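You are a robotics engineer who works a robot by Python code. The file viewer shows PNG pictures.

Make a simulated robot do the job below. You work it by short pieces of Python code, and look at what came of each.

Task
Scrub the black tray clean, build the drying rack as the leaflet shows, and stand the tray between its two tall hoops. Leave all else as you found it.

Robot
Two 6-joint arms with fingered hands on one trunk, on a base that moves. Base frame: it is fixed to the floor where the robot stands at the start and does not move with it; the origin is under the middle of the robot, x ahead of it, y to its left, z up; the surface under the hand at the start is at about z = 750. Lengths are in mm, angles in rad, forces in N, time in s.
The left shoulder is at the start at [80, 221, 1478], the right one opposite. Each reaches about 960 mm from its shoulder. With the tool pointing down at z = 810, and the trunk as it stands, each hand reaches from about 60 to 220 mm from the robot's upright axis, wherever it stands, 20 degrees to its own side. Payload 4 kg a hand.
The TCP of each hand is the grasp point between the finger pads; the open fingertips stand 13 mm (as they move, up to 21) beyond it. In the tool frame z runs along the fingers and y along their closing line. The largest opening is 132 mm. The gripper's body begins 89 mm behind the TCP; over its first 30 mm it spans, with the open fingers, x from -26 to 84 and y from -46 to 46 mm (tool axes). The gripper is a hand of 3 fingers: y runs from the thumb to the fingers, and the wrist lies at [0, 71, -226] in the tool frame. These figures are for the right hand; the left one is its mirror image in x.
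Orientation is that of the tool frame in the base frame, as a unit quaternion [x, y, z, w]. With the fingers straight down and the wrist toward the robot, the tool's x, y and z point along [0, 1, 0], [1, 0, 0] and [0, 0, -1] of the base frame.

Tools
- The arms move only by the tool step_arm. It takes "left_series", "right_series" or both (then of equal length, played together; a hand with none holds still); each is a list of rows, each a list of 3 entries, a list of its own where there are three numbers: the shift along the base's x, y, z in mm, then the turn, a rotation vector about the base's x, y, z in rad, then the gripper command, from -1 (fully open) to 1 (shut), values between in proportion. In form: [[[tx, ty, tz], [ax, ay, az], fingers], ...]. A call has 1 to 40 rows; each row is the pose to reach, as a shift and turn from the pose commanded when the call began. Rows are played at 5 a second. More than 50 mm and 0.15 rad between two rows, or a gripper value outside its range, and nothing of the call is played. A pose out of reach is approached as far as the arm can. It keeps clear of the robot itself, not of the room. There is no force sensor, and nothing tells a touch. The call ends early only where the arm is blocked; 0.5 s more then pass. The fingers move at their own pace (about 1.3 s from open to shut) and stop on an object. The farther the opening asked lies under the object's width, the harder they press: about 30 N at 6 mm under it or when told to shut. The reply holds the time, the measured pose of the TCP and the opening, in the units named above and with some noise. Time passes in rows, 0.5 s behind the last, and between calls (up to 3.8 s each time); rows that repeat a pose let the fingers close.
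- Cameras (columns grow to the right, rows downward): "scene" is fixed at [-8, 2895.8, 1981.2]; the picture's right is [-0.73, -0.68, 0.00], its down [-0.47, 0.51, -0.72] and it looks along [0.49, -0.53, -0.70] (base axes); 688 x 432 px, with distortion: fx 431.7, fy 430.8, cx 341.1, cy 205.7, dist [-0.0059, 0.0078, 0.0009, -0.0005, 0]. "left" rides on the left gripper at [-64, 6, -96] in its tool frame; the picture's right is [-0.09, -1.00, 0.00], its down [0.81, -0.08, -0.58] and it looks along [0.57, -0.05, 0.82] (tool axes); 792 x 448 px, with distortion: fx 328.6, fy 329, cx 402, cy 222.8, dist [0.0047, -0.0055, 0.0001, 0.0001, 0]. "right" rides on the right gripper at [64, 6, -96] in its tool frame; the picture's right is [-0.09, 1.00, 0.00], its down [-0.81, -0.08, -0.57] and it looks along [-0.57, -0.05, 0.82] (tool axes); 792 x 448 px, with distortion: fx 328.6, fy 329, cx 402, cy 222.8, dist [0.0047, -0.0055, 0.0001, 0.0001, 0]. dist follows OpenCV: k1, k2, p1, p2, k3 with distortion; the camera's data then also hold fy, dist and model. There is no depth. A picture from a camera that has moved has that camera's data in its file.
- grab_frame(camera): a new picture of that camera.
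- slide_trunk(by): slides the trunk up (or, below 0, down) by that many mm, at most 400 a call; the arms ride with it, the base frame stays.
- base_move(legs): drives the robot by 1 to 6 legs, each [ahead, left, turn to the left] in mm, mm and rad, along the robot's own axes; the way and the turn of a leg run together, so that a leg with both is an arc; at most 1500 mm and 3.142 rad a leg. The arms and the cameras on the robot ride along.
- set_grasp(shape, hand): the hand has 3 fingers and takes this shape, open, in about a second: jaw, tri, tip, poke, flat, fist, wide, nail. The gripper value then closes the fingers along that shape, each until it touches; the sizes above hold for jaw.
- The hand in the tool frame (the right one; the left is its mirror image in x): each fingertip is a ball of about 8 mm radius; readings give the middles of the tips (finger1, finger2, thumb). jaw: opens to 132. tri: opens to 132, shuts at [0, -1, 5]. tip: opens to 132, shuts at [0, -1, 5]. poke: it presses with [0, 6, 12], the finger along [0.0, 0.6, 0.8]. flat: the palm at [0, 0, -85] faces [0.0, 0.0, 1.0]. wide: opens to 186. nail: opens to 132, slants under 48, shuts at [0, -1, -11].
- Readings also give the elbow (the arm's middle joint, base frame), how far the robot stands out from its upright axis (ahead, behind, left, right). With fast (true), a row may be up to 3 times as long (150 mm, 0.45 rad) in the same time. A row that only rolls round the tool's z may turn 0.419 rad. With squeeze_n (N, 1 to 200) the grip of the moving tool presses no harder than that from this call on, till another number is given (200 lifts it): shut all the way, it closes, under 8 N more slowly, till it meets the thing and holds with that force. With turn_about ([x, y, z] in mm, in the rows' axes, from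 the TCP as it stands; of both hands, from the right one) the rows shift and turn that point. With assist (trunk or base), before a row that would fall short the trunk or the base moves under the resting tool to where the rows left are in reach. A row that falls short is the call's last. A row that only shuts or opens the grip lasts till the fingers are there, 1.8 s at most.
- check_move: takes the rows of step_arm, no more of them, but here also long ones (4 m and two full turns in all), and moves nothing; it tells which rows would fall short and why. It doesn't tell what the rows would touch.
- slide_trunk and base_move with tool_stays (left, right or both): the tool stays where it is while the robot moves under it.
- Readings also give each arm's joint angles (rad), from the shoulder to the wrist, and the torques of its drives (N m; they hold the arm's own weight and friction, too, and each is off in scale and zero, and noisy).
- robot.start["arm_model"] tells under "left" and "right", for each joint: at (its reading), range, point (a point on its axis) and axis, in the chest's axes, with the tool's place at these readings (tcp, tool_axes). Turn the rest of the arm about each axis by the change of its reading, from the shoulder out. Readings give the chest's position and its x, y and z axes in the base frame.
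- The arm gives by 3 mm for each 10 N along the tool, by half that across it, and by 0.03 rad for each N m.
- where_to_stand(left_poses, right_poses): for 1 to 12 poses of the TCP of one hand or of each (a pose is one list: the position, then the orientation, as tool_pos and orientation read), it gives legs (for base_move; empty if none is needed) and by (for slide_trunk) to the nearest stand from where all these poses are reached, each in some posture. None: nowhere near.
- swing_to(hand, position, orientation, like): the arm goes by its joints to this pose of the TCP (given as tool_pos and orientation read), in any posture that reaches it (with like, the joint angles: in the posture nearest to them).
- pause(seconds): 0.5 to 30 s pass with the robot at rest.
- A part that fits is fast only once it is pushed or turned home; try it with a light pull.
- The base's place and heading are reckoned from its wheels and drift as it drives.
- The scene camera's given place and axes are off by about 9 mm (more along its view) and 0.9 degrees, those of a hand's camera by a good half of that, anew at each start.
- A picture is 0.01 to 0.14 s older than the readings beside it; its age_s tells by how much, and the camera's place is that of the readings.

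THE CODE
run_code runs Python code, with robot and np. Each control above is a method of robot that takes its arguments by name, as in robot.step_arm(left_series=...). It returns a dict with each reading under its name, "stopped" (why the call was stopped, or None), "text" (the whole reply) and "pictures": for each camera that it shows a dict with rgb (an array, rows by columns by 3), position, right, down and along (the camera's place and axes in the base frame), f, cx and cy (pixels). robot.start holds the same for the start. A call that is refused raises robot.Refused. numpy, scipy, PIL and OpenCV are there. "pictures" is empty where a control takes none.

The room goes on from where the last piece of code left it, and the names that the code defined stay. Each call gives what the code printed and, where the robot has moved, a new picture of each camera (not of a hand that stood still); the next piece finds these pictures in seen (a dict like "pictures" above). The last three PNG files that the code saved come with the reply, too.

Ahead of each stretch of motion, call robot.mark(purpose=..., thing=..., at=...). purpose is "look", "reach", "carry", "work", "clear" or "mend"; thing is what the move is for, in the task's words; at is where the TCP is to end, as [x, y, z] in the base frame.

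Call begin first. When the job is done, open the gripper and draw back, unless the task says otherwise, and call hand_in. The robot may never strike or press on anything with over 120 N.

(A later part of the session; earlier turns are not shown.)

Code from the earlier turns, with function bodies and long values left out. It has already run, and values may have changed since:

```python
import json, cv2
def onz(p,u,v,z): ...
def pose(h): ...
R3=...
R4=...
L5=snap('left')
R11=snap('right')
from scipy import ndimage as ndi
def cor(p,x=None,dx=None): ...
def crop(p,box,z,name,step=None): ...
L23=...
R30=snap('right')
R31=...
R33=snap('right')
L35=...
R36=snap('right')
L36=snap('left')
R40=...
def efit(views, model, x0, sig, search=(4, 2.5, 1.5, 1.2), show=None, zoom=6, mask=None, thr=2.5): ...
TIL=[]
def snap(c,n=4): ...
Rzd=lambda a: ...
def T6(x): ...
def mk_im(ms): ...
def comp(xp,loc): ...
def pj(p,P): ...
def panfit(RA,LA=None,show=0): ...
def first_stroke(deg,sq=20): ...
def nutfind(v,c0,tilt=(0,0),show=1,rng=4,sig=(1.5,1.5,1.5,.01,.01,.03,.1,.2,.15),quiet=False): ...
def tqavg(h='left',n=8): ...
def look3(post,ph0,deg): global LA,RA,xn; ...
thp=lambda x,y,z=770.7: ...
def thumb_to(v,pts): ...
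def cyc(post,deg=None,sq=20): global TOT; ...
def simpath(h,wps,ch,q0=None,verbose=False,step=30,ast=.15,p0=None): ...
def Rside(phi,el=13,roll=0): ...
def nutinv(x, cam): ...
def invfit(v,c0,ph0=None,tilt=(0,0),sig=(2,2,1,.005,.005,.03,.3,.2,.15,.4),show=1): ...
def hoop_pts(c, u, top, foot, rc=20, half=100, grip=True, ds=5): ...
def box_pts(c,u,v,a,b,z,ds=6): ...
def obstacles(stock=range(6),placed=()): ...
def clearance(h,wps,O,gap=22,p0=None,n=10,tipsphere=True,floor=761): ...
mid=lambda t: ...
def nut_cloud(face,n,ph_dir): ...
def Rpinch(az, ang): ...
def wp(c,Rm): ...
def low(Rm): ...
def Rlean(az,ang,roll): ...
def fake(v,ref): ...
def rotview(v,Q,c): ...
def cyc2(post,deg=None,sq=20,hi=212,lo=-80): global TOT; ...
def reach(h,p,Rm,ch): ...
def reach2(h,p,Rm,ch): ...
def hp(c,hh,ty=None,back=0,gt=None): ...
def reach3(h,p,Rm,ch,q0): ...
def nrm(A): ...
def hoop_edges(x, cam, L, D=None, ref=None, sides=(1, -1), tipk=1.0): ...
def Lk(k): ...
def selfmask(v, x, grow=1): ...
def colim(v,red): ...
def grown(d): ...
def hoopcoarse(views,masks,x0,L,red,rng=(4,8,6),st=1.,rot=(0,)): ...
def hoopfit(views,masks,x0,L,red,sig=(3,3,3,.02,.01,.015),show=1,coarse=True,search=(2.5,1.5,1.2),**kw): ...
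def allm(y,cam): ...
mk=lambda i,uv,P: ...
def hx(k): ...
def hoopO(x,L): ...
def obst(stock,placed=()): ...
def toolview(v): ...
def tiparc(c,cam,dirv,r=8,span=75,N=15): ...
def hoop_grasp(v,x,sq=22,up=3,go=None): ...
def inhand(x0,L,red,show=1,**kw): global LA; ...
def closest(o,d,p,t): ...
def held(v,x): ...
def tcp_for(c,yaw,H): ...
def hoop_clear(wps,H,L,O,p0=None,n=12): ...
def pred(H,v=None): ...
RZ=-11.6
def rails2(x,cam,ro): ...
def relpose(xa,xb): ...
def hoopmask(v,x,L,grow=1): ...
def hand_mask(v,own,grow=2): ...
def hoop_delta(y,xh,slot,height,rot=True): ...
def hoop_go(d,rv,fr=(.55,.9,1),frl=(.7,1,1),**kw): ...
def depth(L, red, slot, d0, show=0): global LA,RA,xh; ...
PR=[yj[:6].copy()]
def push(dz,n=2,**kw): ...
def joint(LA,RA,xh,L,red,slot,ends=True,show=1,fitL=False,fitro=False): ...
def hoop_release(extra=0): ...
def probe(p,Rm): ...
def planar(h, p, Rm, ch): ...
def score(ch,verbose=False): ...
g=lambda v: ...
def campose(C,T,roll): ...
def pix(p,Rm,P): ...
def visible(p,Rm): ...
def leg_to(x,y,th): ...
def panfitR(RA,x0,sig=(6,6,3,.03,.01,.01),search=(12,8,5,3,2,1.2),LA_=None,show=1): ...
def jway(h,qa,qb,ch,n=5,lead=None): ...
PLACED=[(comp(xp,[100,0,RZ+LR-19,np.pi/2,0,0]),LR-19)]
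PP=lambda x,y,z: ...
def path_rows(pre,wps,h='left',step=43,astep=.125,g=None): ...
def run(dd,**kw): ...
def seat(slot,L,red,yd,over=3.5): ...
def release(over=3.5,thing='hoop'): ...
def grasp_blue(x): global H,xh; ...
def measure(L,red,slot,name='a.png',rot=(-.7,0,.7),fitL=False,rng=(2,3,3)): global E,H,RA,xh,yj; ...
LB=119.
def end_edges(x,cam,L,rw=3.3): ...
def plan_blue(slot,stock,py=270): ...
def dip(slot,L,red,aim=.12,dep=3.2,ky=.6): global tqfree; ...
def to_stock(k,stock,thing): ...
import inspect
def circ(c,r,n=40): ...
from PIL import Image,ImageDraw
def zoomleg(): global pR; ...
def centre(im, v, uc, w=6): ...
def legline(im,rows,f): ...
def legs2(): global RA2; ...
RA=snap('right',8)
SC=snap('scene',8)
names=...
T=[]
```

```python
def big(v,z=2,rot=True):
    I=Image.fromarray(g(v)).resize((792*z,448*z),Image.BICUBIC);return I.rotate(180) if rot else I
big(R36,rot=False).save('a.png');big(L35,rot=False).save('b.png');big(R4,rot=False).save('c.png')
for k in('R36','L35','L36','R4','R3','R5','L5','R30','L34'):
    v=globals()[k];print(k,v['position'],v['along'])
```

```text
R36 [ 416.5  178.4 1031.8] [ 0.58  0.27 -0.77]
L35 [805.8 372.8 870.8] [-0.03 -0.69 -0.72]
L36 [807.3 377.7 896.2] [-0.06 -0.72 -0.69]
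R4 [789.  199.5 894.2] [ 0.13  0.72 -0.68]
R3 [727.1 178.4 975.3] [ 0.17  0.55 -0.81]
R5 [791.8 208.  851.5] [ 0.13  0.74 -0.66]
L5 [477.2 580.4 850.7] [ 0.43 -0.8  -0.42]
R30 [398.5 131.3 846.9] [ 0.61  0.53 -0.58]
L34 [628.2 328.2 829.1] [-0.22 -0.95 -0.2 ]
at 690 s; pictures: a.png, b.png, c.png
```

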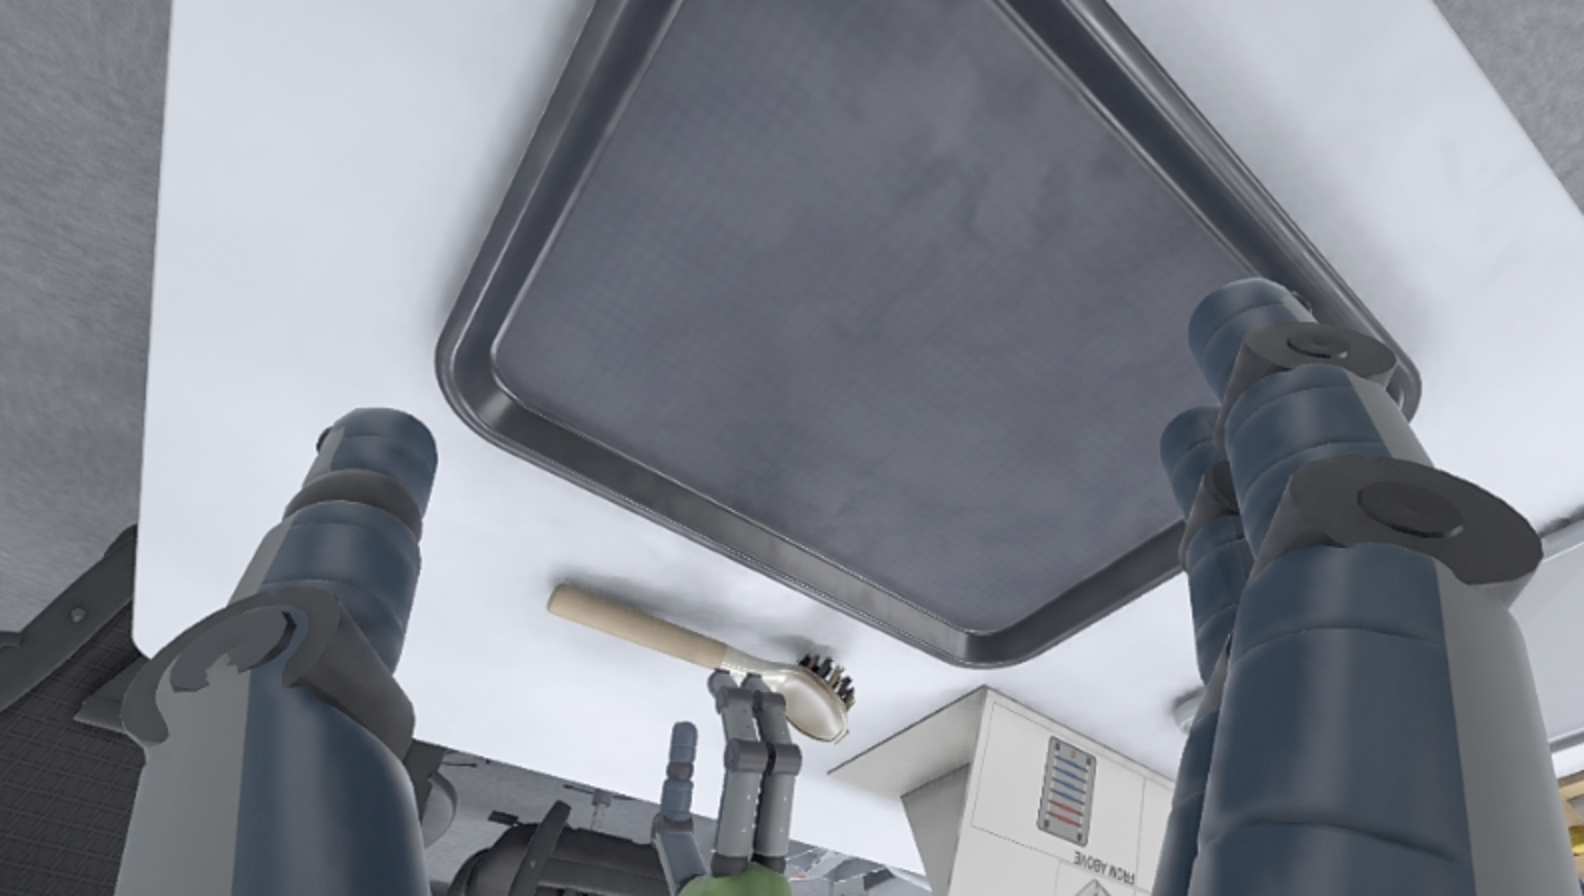

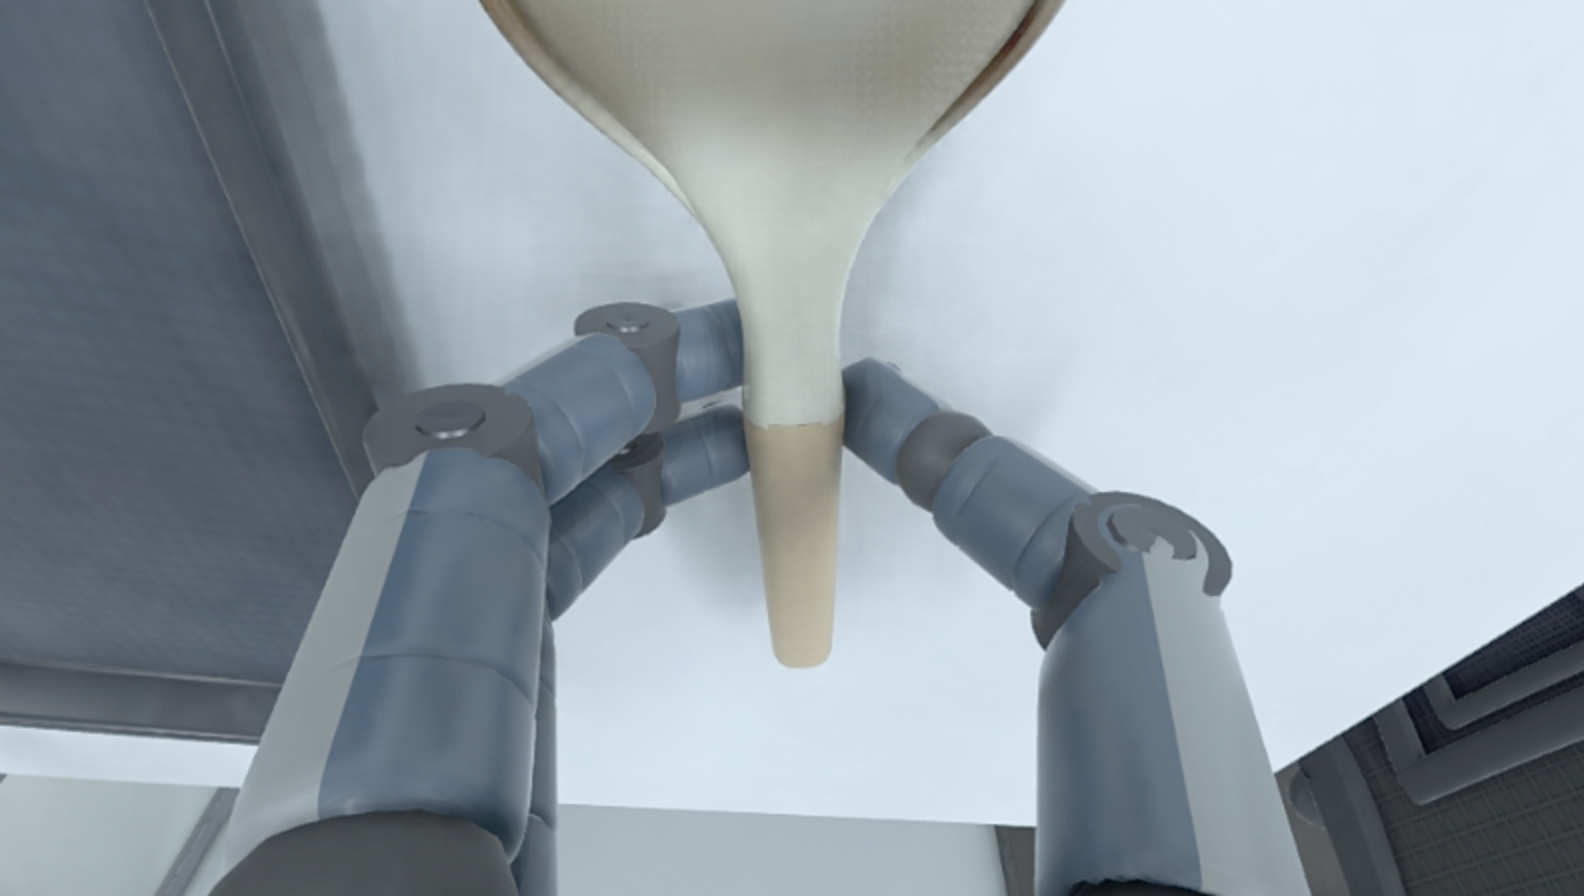

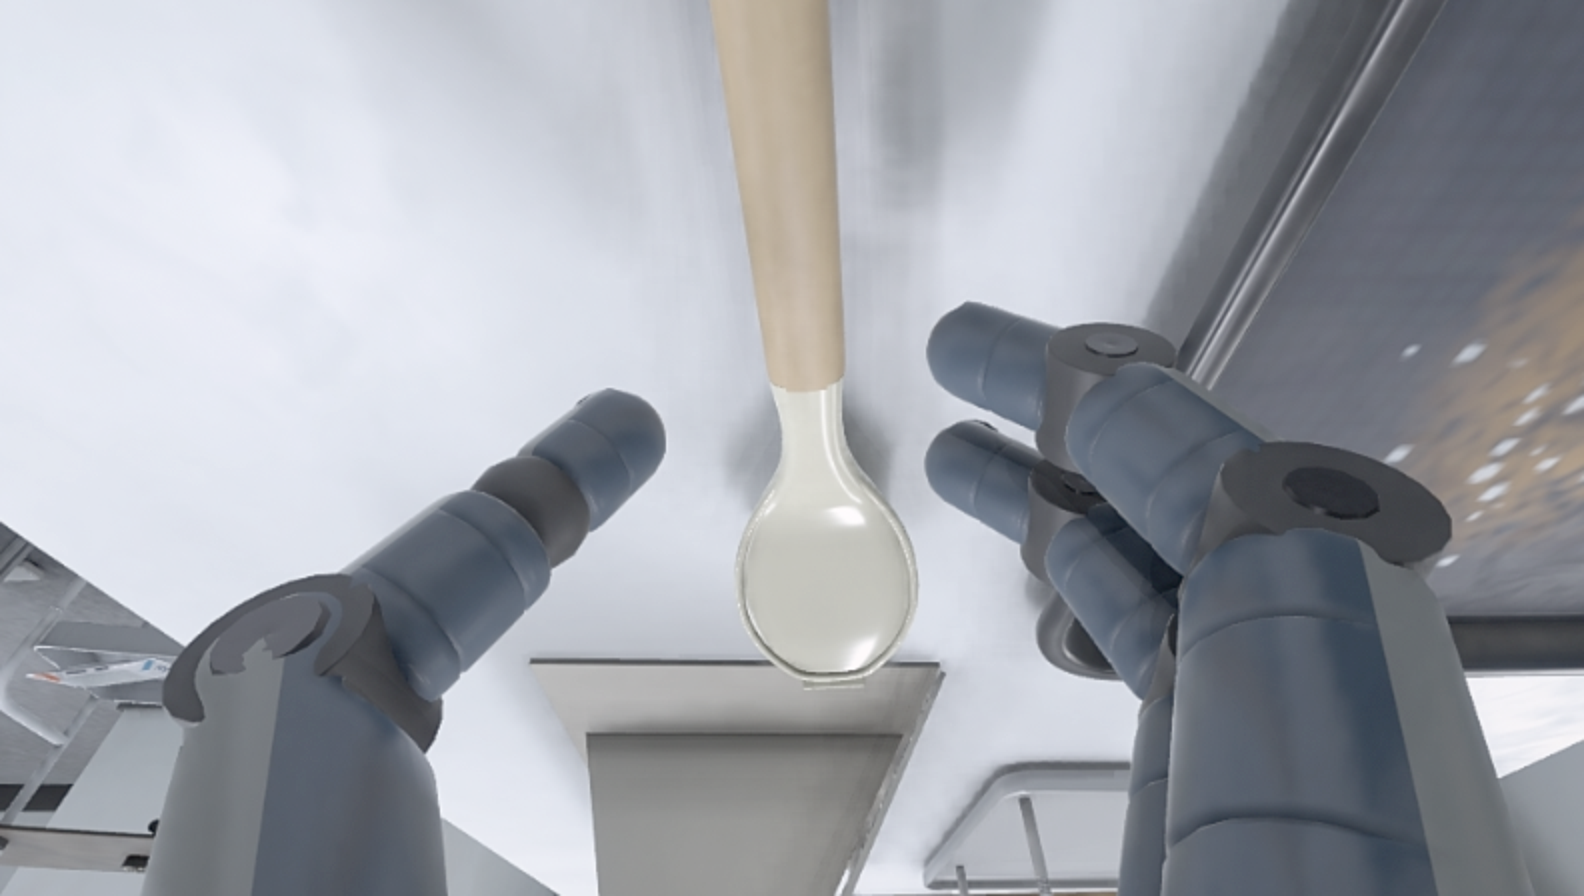

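```python
big(R30).save('a.png');big(L5).save('b.png');big(R11).save('c.png')
```

```text
at 690 s; pictures: a.png, b.png, c.png
```

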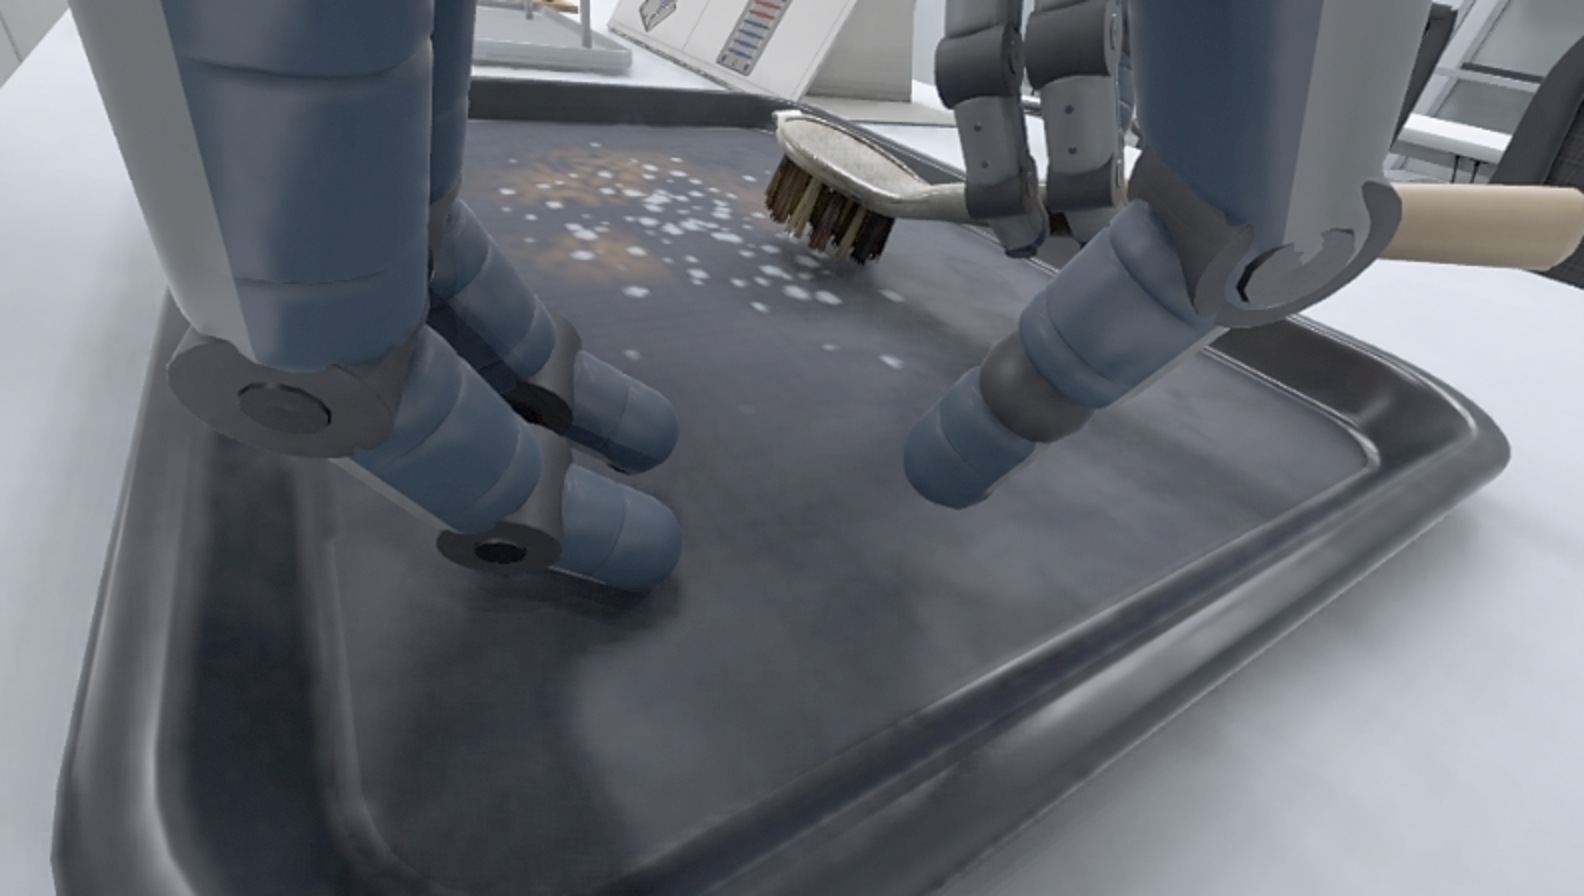

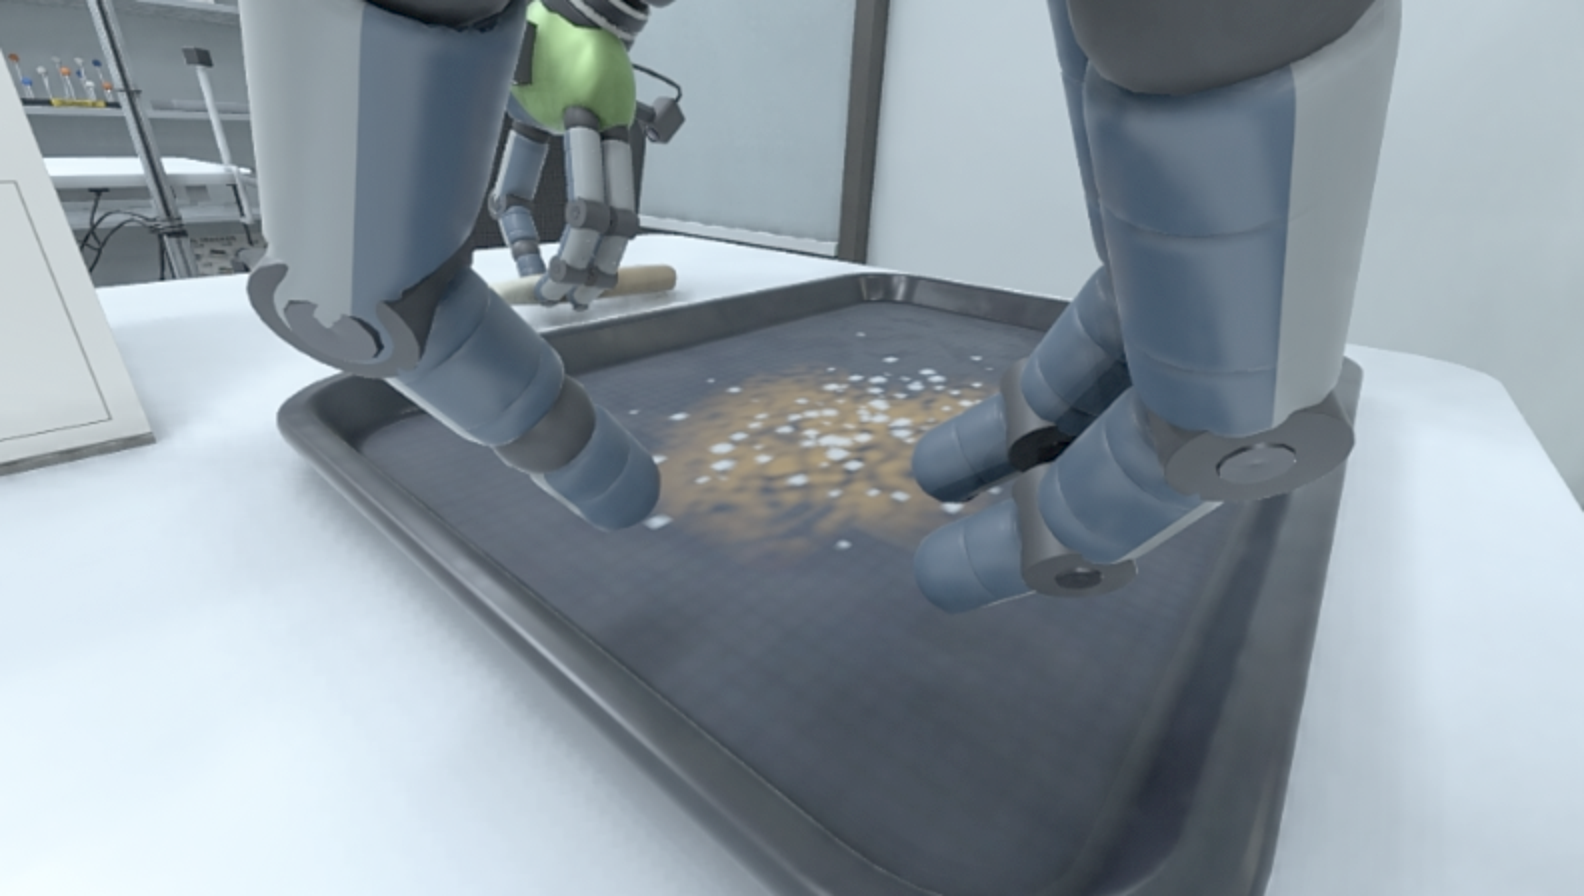

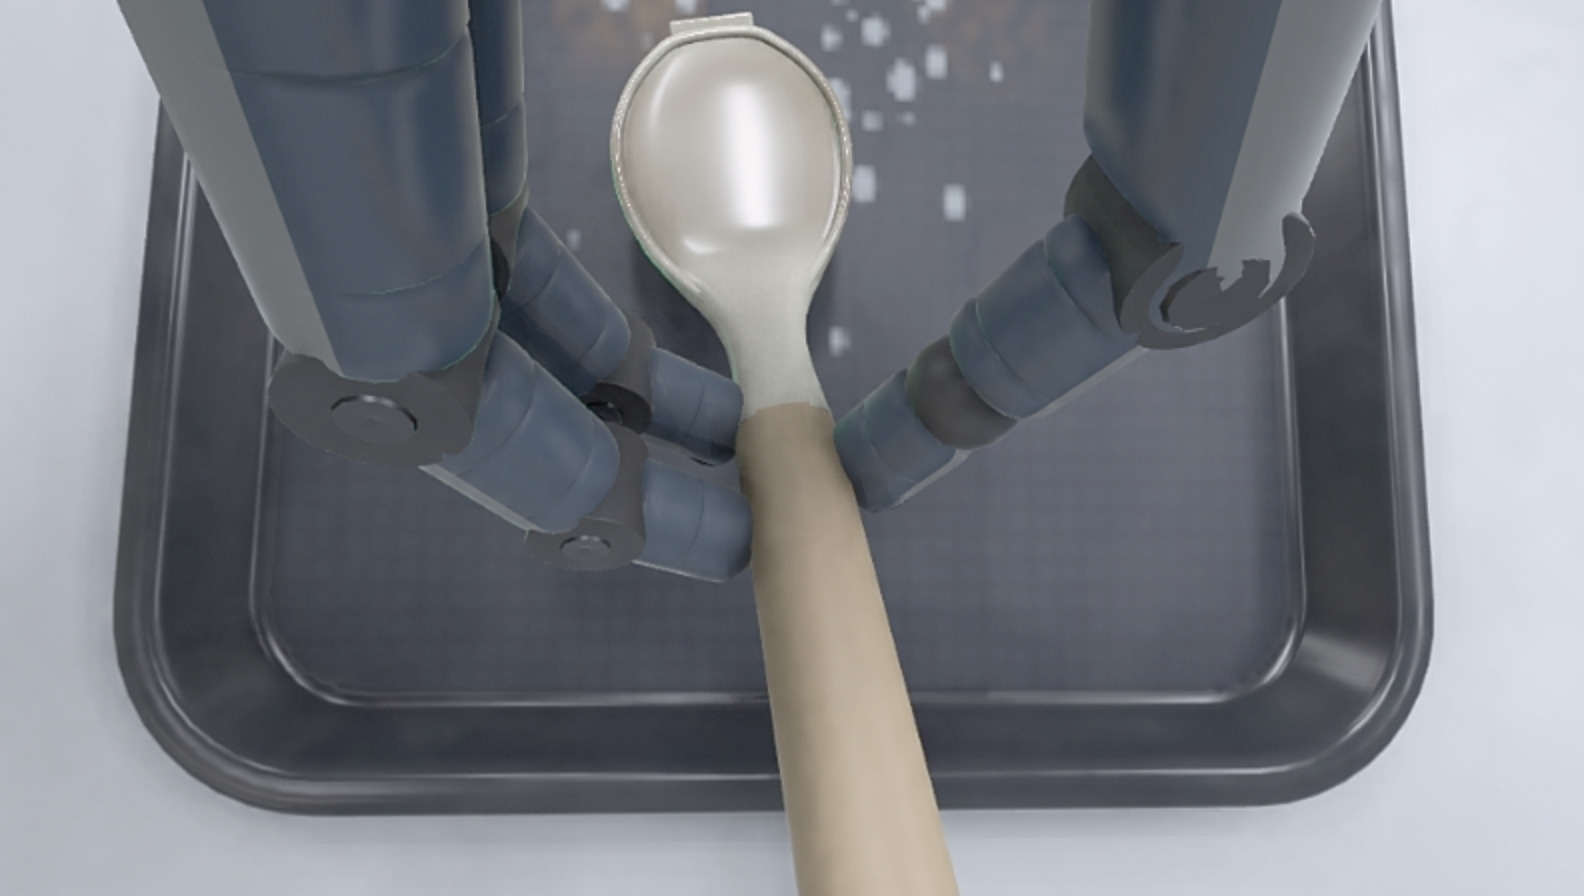

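```python
def rrect(a,b,r,n=14,nc=6):
    P=[];T=[];N=[]
    for k,(sx_,sy_) in enumerate(((1,1),(-1,1),(-1,-1),(1,-1))):
        c=np.array([sx_*(a-r),sy_*(b-r)])
        for t in (np.arange(nc)+.5)/nc*np.pi/2+k*np.pi/2:
            nn=np.array([np.cos(t),np.sin(t)]);P.append(c+r*nn);N.append(nn)
        t=(k+1)*np.pi/2;nn=np.round([np.cos(t),np.sin(t)]);s2=((-1,1),(-1,-1),(1,-1),(1,1))[k];c2=np.array([s2[0]*(a-r),s2[1]*(b-r)]);m=int(n*(1.5 if k%2==0 else 1))
        for f in (np.arange(m)+.5)/m: P.append(c+(c2-c)*f+r*nn);N.append(nn)
    P=np.c_[np.array(P),np.zeros(len(P))];N=np.c_[np.array(N),np.zeros(len(N))];return P,np.cross([0,0,1.],N),N
def rim_sil(x6,shape,cam,n=14):
    # x6: pose of the rim's centre line; shape: outer half sizes, outer corner radius, bead radius
    a,b,r,rho=shape;c,M=T6(x6);P,T,N=rrect(a-rho,b-rho,r-rho,n);P=P@M.T+c;T=T@M.T;N=N@M.T
    s=np.cross(T,P-cam);s/=np.linalg.norm(s,axis=1)[:,None];s*=np.sign((s*(P-c)).sum(1)+1e-9)[:,None];return P+rho*s,T
def own(v): return hand_mask(v,v,6)
TS=[200,140,35,3.5]
def ov(v,x6,shape,z=1):
    cv=cor(v);uv=pj(cv,rim_sil(x6,shape,cv['position'])[0]);I=g(v).copy()
    for u in uv: cv2.circle(I,(int(round(u[0])),int(round(u[1]))),2,(255,0,0),-1)
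    return I
xt=np.array([565,322,770,np.radians(80),0,0])
Image.fromarray(np.vstack([np.hstack([ov(v,xt,TS) for v in r]) for r in((R36,R30),(L35,R31),(L5,R11))])).save('a.png')
```

```text
(views, model, x0, sig, search=(4, 2.5, 1.5, 1.2), show=None, zoom=6, mask=None, thr=2.5)
at 690 s; pictures: a.png
```

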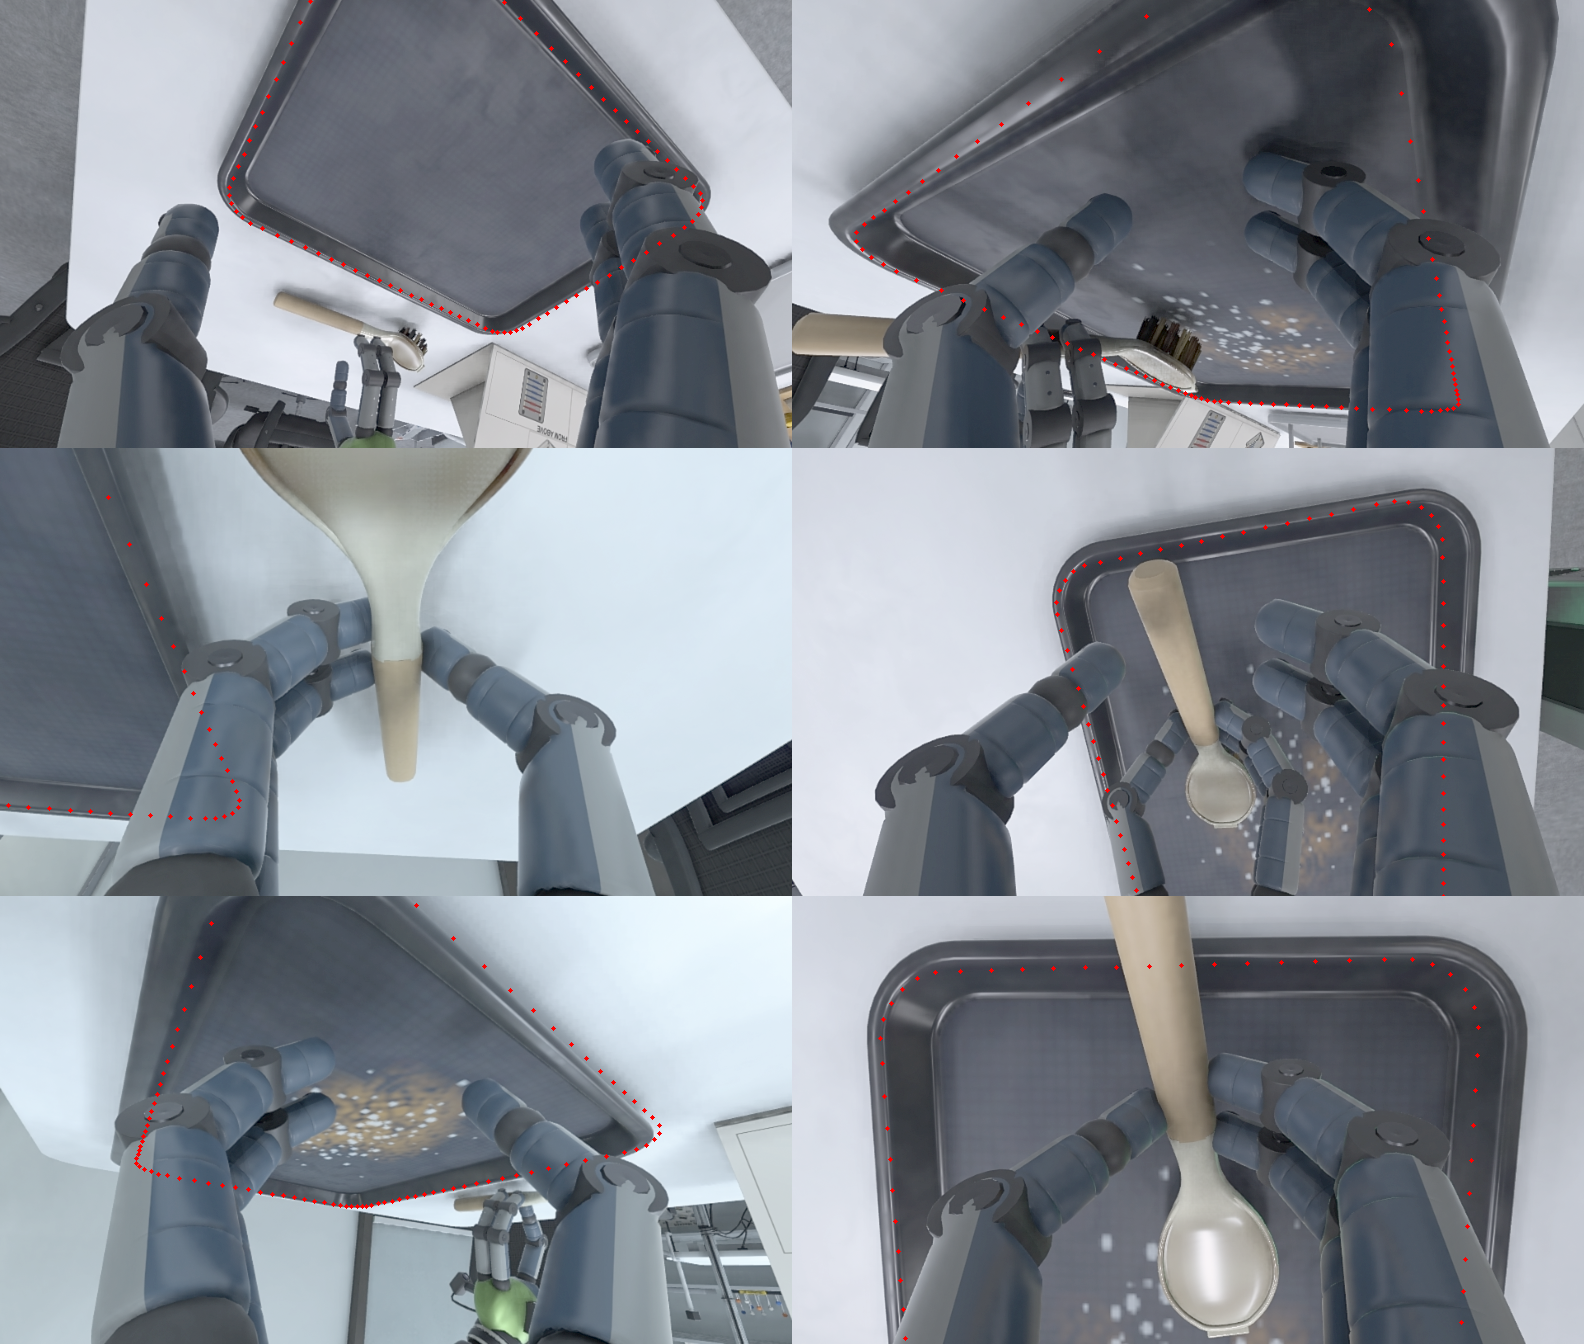

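```python
VW=[R36,R30,L35,R31,L5,R11,R40,R4,L23,R33,L36,R3]
def own2(v):
    return hand_mask(v,v,8) if 'tips' in v else np.zeros((448,792),bool)
print(['tips' in v for v in VW])
ms=[]
for v in VW:
    m=own2(v).copy();im=v['rgb'].astype(float);gray=ndi.gaussian_filter(im.mean(2),1);bright=gray>.55*np.percentile(gray,92)
    m|=ndi.distance_transform_edt(~bright)>40;ms.append(m)
def mt(y,cam): return rim_sil(np.r_[y[:4],0,0],y[4:8],cam)
TIL.clear()
yt,sd=efit(VW,mt,[558,313,770,np.radians(79.7),203,149,35,3.5],[10,10,5,.03,10,10,8,1.5],search=(16,10,6,4,3,2),mask=mk_im(ms),thr=10)
print(yt,np.degrees(yt[3]),sd)
xt=np.r_[yt[:4],0,0];TS=yt[4:]
Image.fromarray(np.vstack([np.hstack([ov(v,xt,TS) for v in r]) for r in((R36,R30),(L35,R31),(L5,R11))])).save('a.png')
Image.fromarray(np.vstack([np.hstack([ov(v,xt,TS) for v in r]) for r in((R40,R4),(L23,R33),(L36,R3))])).save('b.png')
```

```text
[True, True, True, True, True, True, True, True, True, True, True, True]
[560.19 315.73 773.61   1.37 203.56 151.99  46.62  -0.76] 78.73706795826435 [0.03 0.04 0.08 0.   0.04 0.04 0.22 0.15]
at 690 s; pictures: a.png, b.png
```

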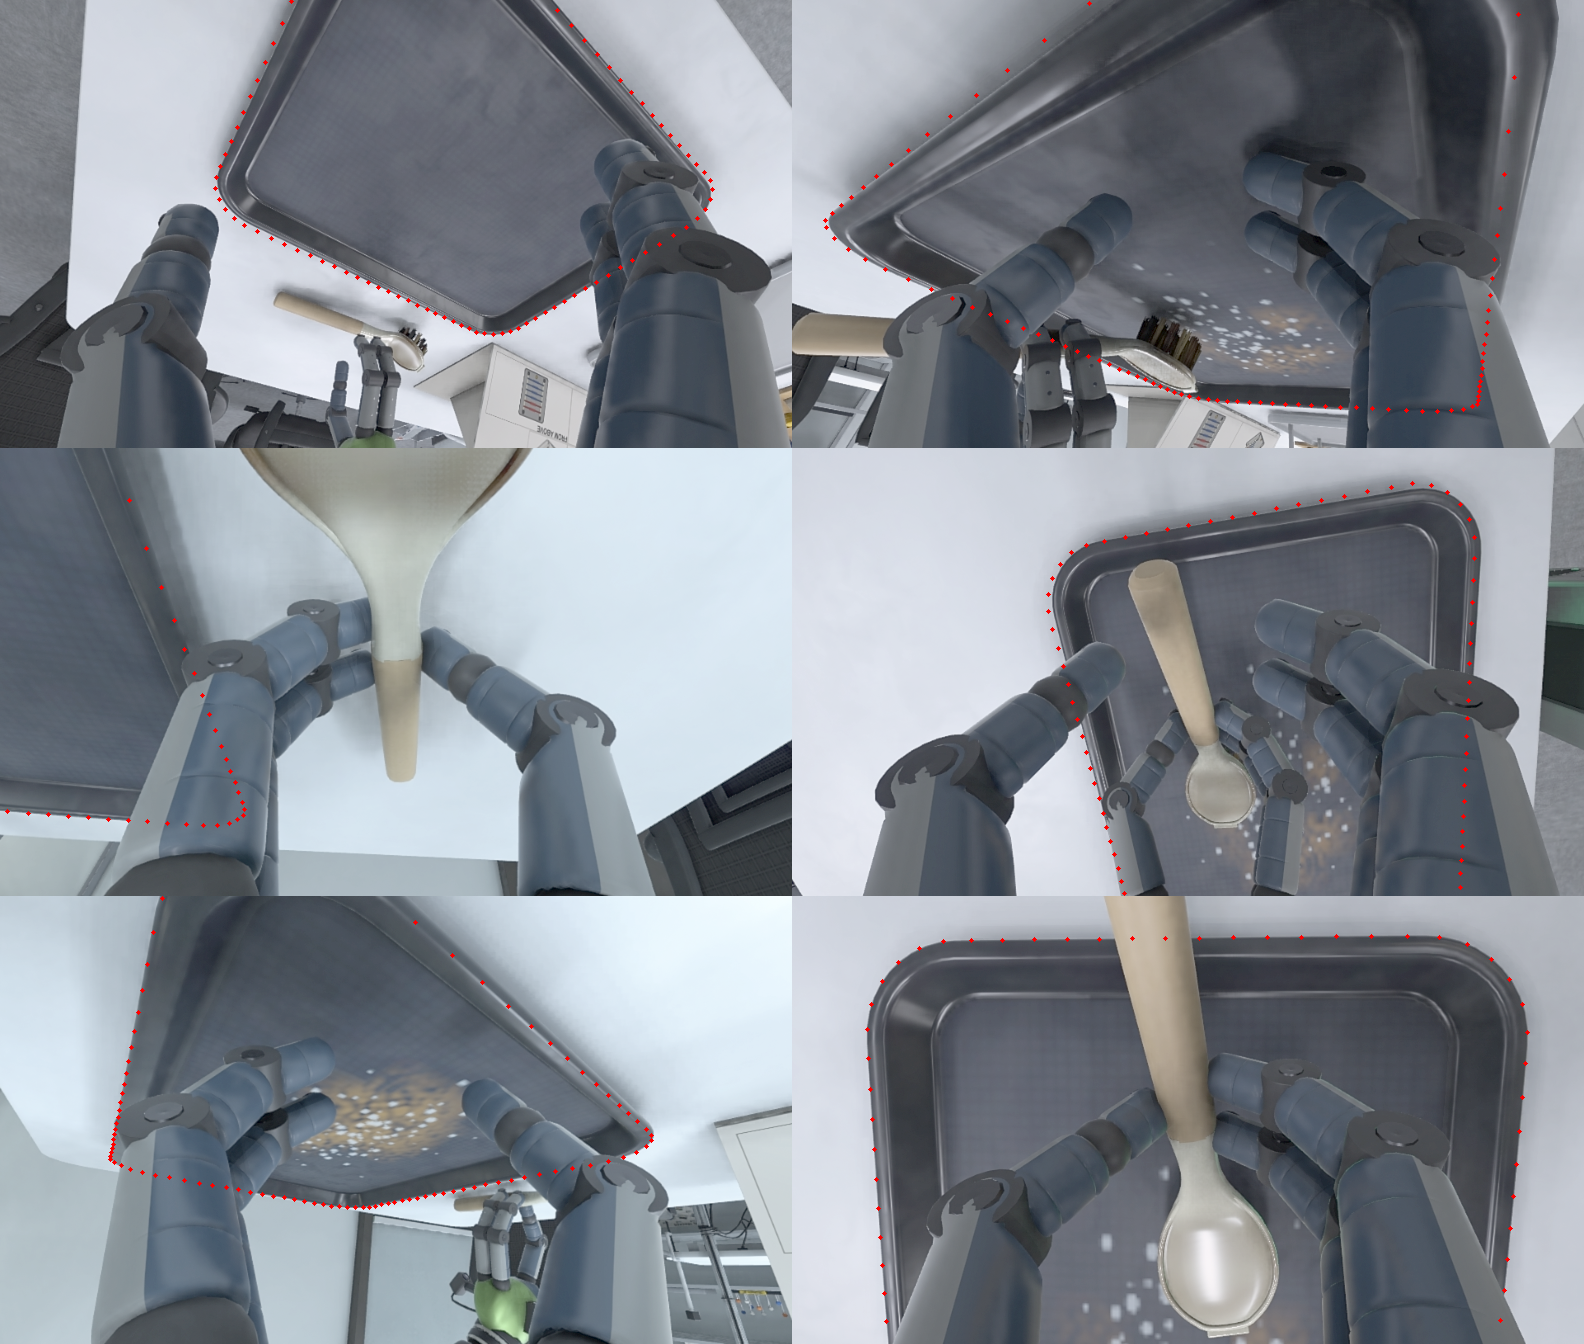

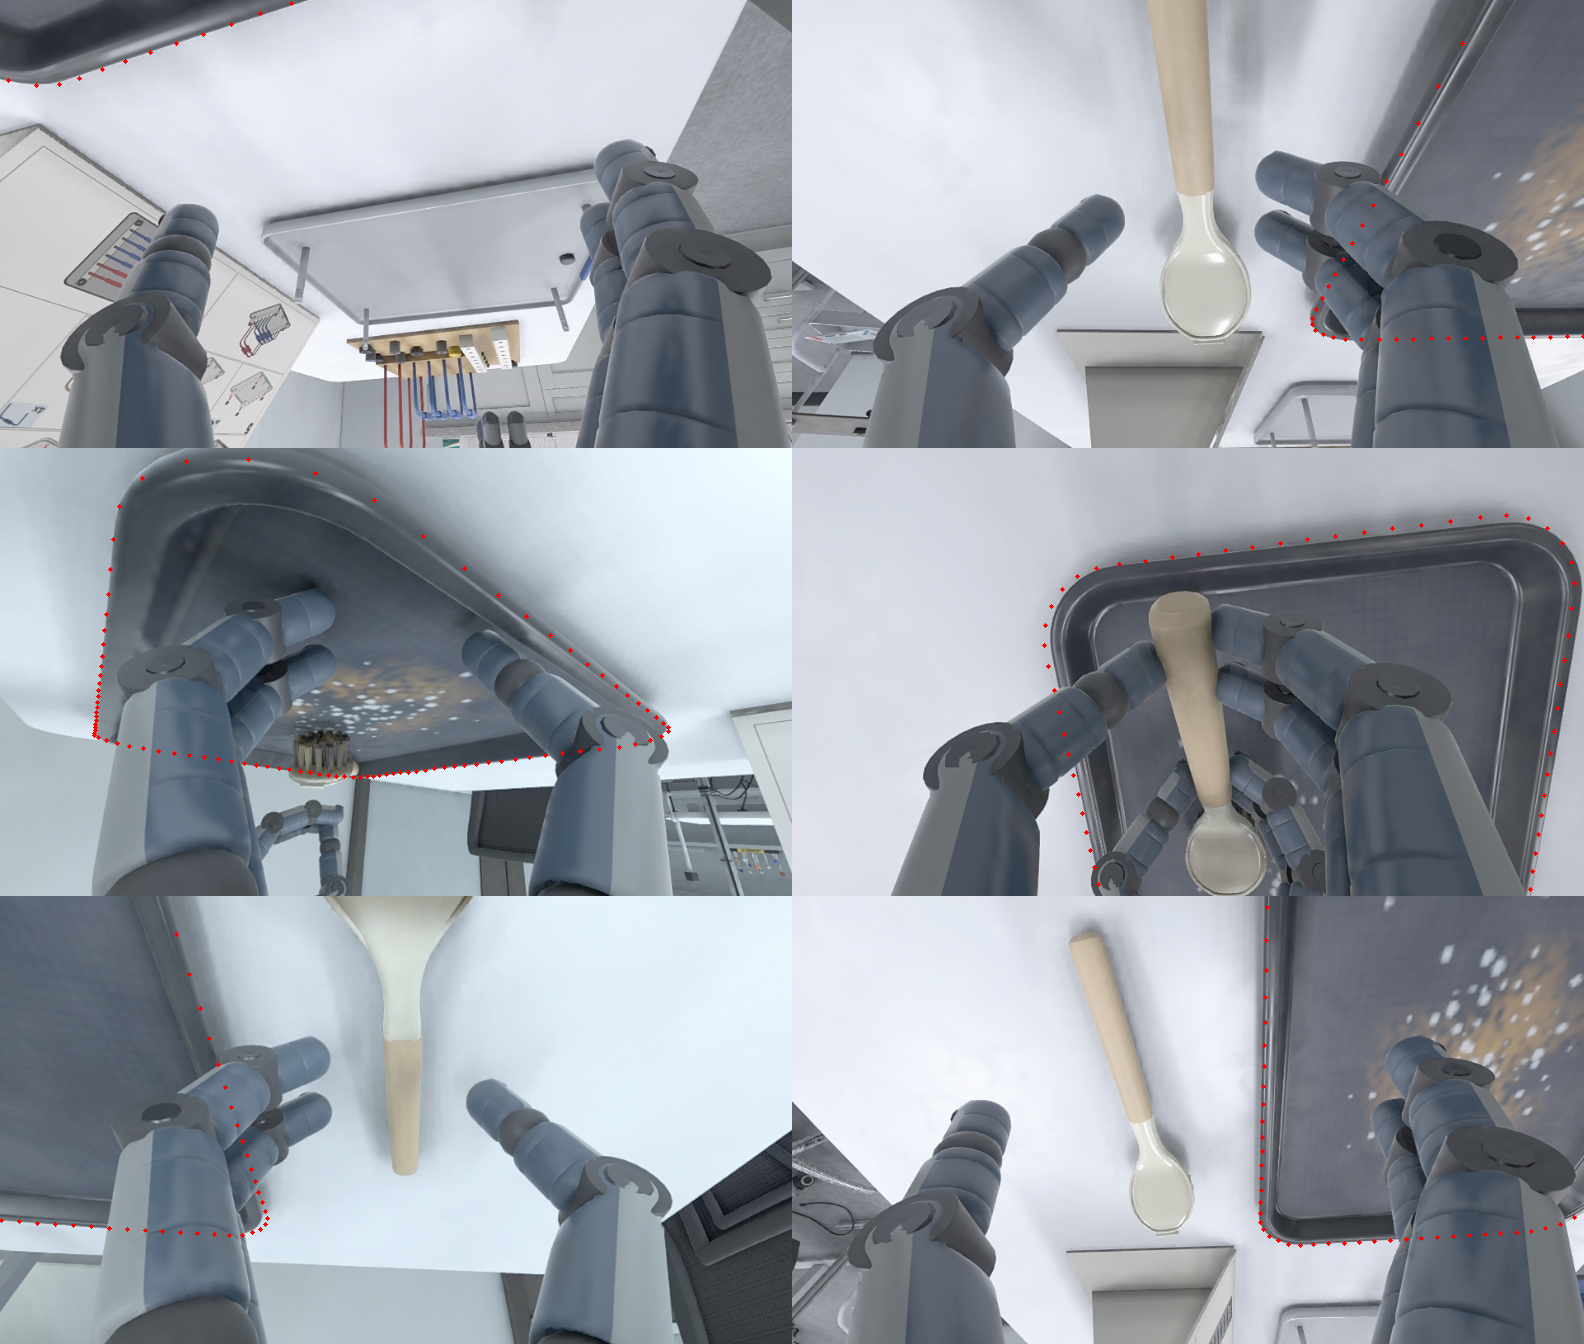

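```python
cams=np.array([cor(v)['position'] for v in VW]);nV=len(VW)
def mt2(y,cam):
    i=np.linalg.norm(cams-cam,axis=1).argmin();d=y[8+4*i:12+4*i];return rim_sil(np.r_[y[:4]+d,0,0],y[4:8],cam)
d0=np.zeros((nV,4));sg=np.tile([1.5,1.5,1,.006],(nV,1))
for i,v in enumerate(VW):
    if any(v is w_ for w_ in(R36,R30,L35,R31,R40,R33,L36)): d0[i]=[-3,1.5,0,.008];sg[i]=[2.5,2.5,1,.01]
y2,sd=efit(VW,mt2,np.r_[560,315.5,771.5,np.radians(78.7),203,151.5,40,2.5,d0.ravel()],np.r_[5,5,3,.02,4,4,8,1,sg.ravel()],search=(8,5,3,2,1.5),mask=mk_im(ms),thr=10)
print(y2[:8],sd[:8]);print(np.round(y2[:4]+y2[8:].reshape(-1,4),2)*[1,1,1,57.3])
TS=y2[4:8];XT=[np.r_[y2[:4]+d,0,0] for d in y2[8:].reshape(-1,4)]
Image.fromarray(np.vstack([np.hstack([ov(VW[i],XT[i],TS) for i in r]) for r in((0,1),(2,3),(4,5))])).save('a.png')
c,M=T6(XT[5]);cv=cor(R11)
for nm,u,v,z in[('outer',114,600,771.5),('lip',160,600,773),('floor',255,600,755),('outer',1433,600,771.5),('lip',1397,600,773),('floor',1302,600,755),('outer',600,812,771.5),('lip',600,778,773),('floor',600,702,755)]:
    P=onz(cv,791.25-u/2,447.25-v/2,z);print(nm,M.T@(P-c))
```

```text
[560.38 315.14 772.88   1.37 203.11 151.67  46.68   1.59] [0.57 0.61 0.47 0.   0.47 0.34 0.18 0.31]
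[[559.57 317.47 772.43  77.36]
 [556.9  317.72 773.34  77.93]
 [557.57 317.59 772.44  78.5 ]
 [559.53 317.03 774.21  77.93]
 [559.05 315.06 771.42  78.5 ]
 [559.83 315.28 773.05  79.07]
 [558.67 316.95 773.16  77.93]
 [559.55 315.9  773.38  78.5 ]
 [559.4  313.2  772.04  79.07]
 [559.43 317.69 773.94  77.93]
 [556.85 317.38 772.72  78.5 ]
 [561.6  314.29 772.63  79.07]]
outer [-157.74  153.29   -1.55]
lip [-157.44  142.15   -0.05]
floor [-159.99  134.6   -18.05]
outer [-156.33 -154.04   -1.55]
lip [-156.14 -143.19   -0.05]
floor [-158.75 -134.85  -18.05]
outer [-203.72   45.18   -1.55]
lip [-195.81   45.12   -0.05]
floor [-184.7    49.45  -18.05]
at 690 s; pictures: a.png
```

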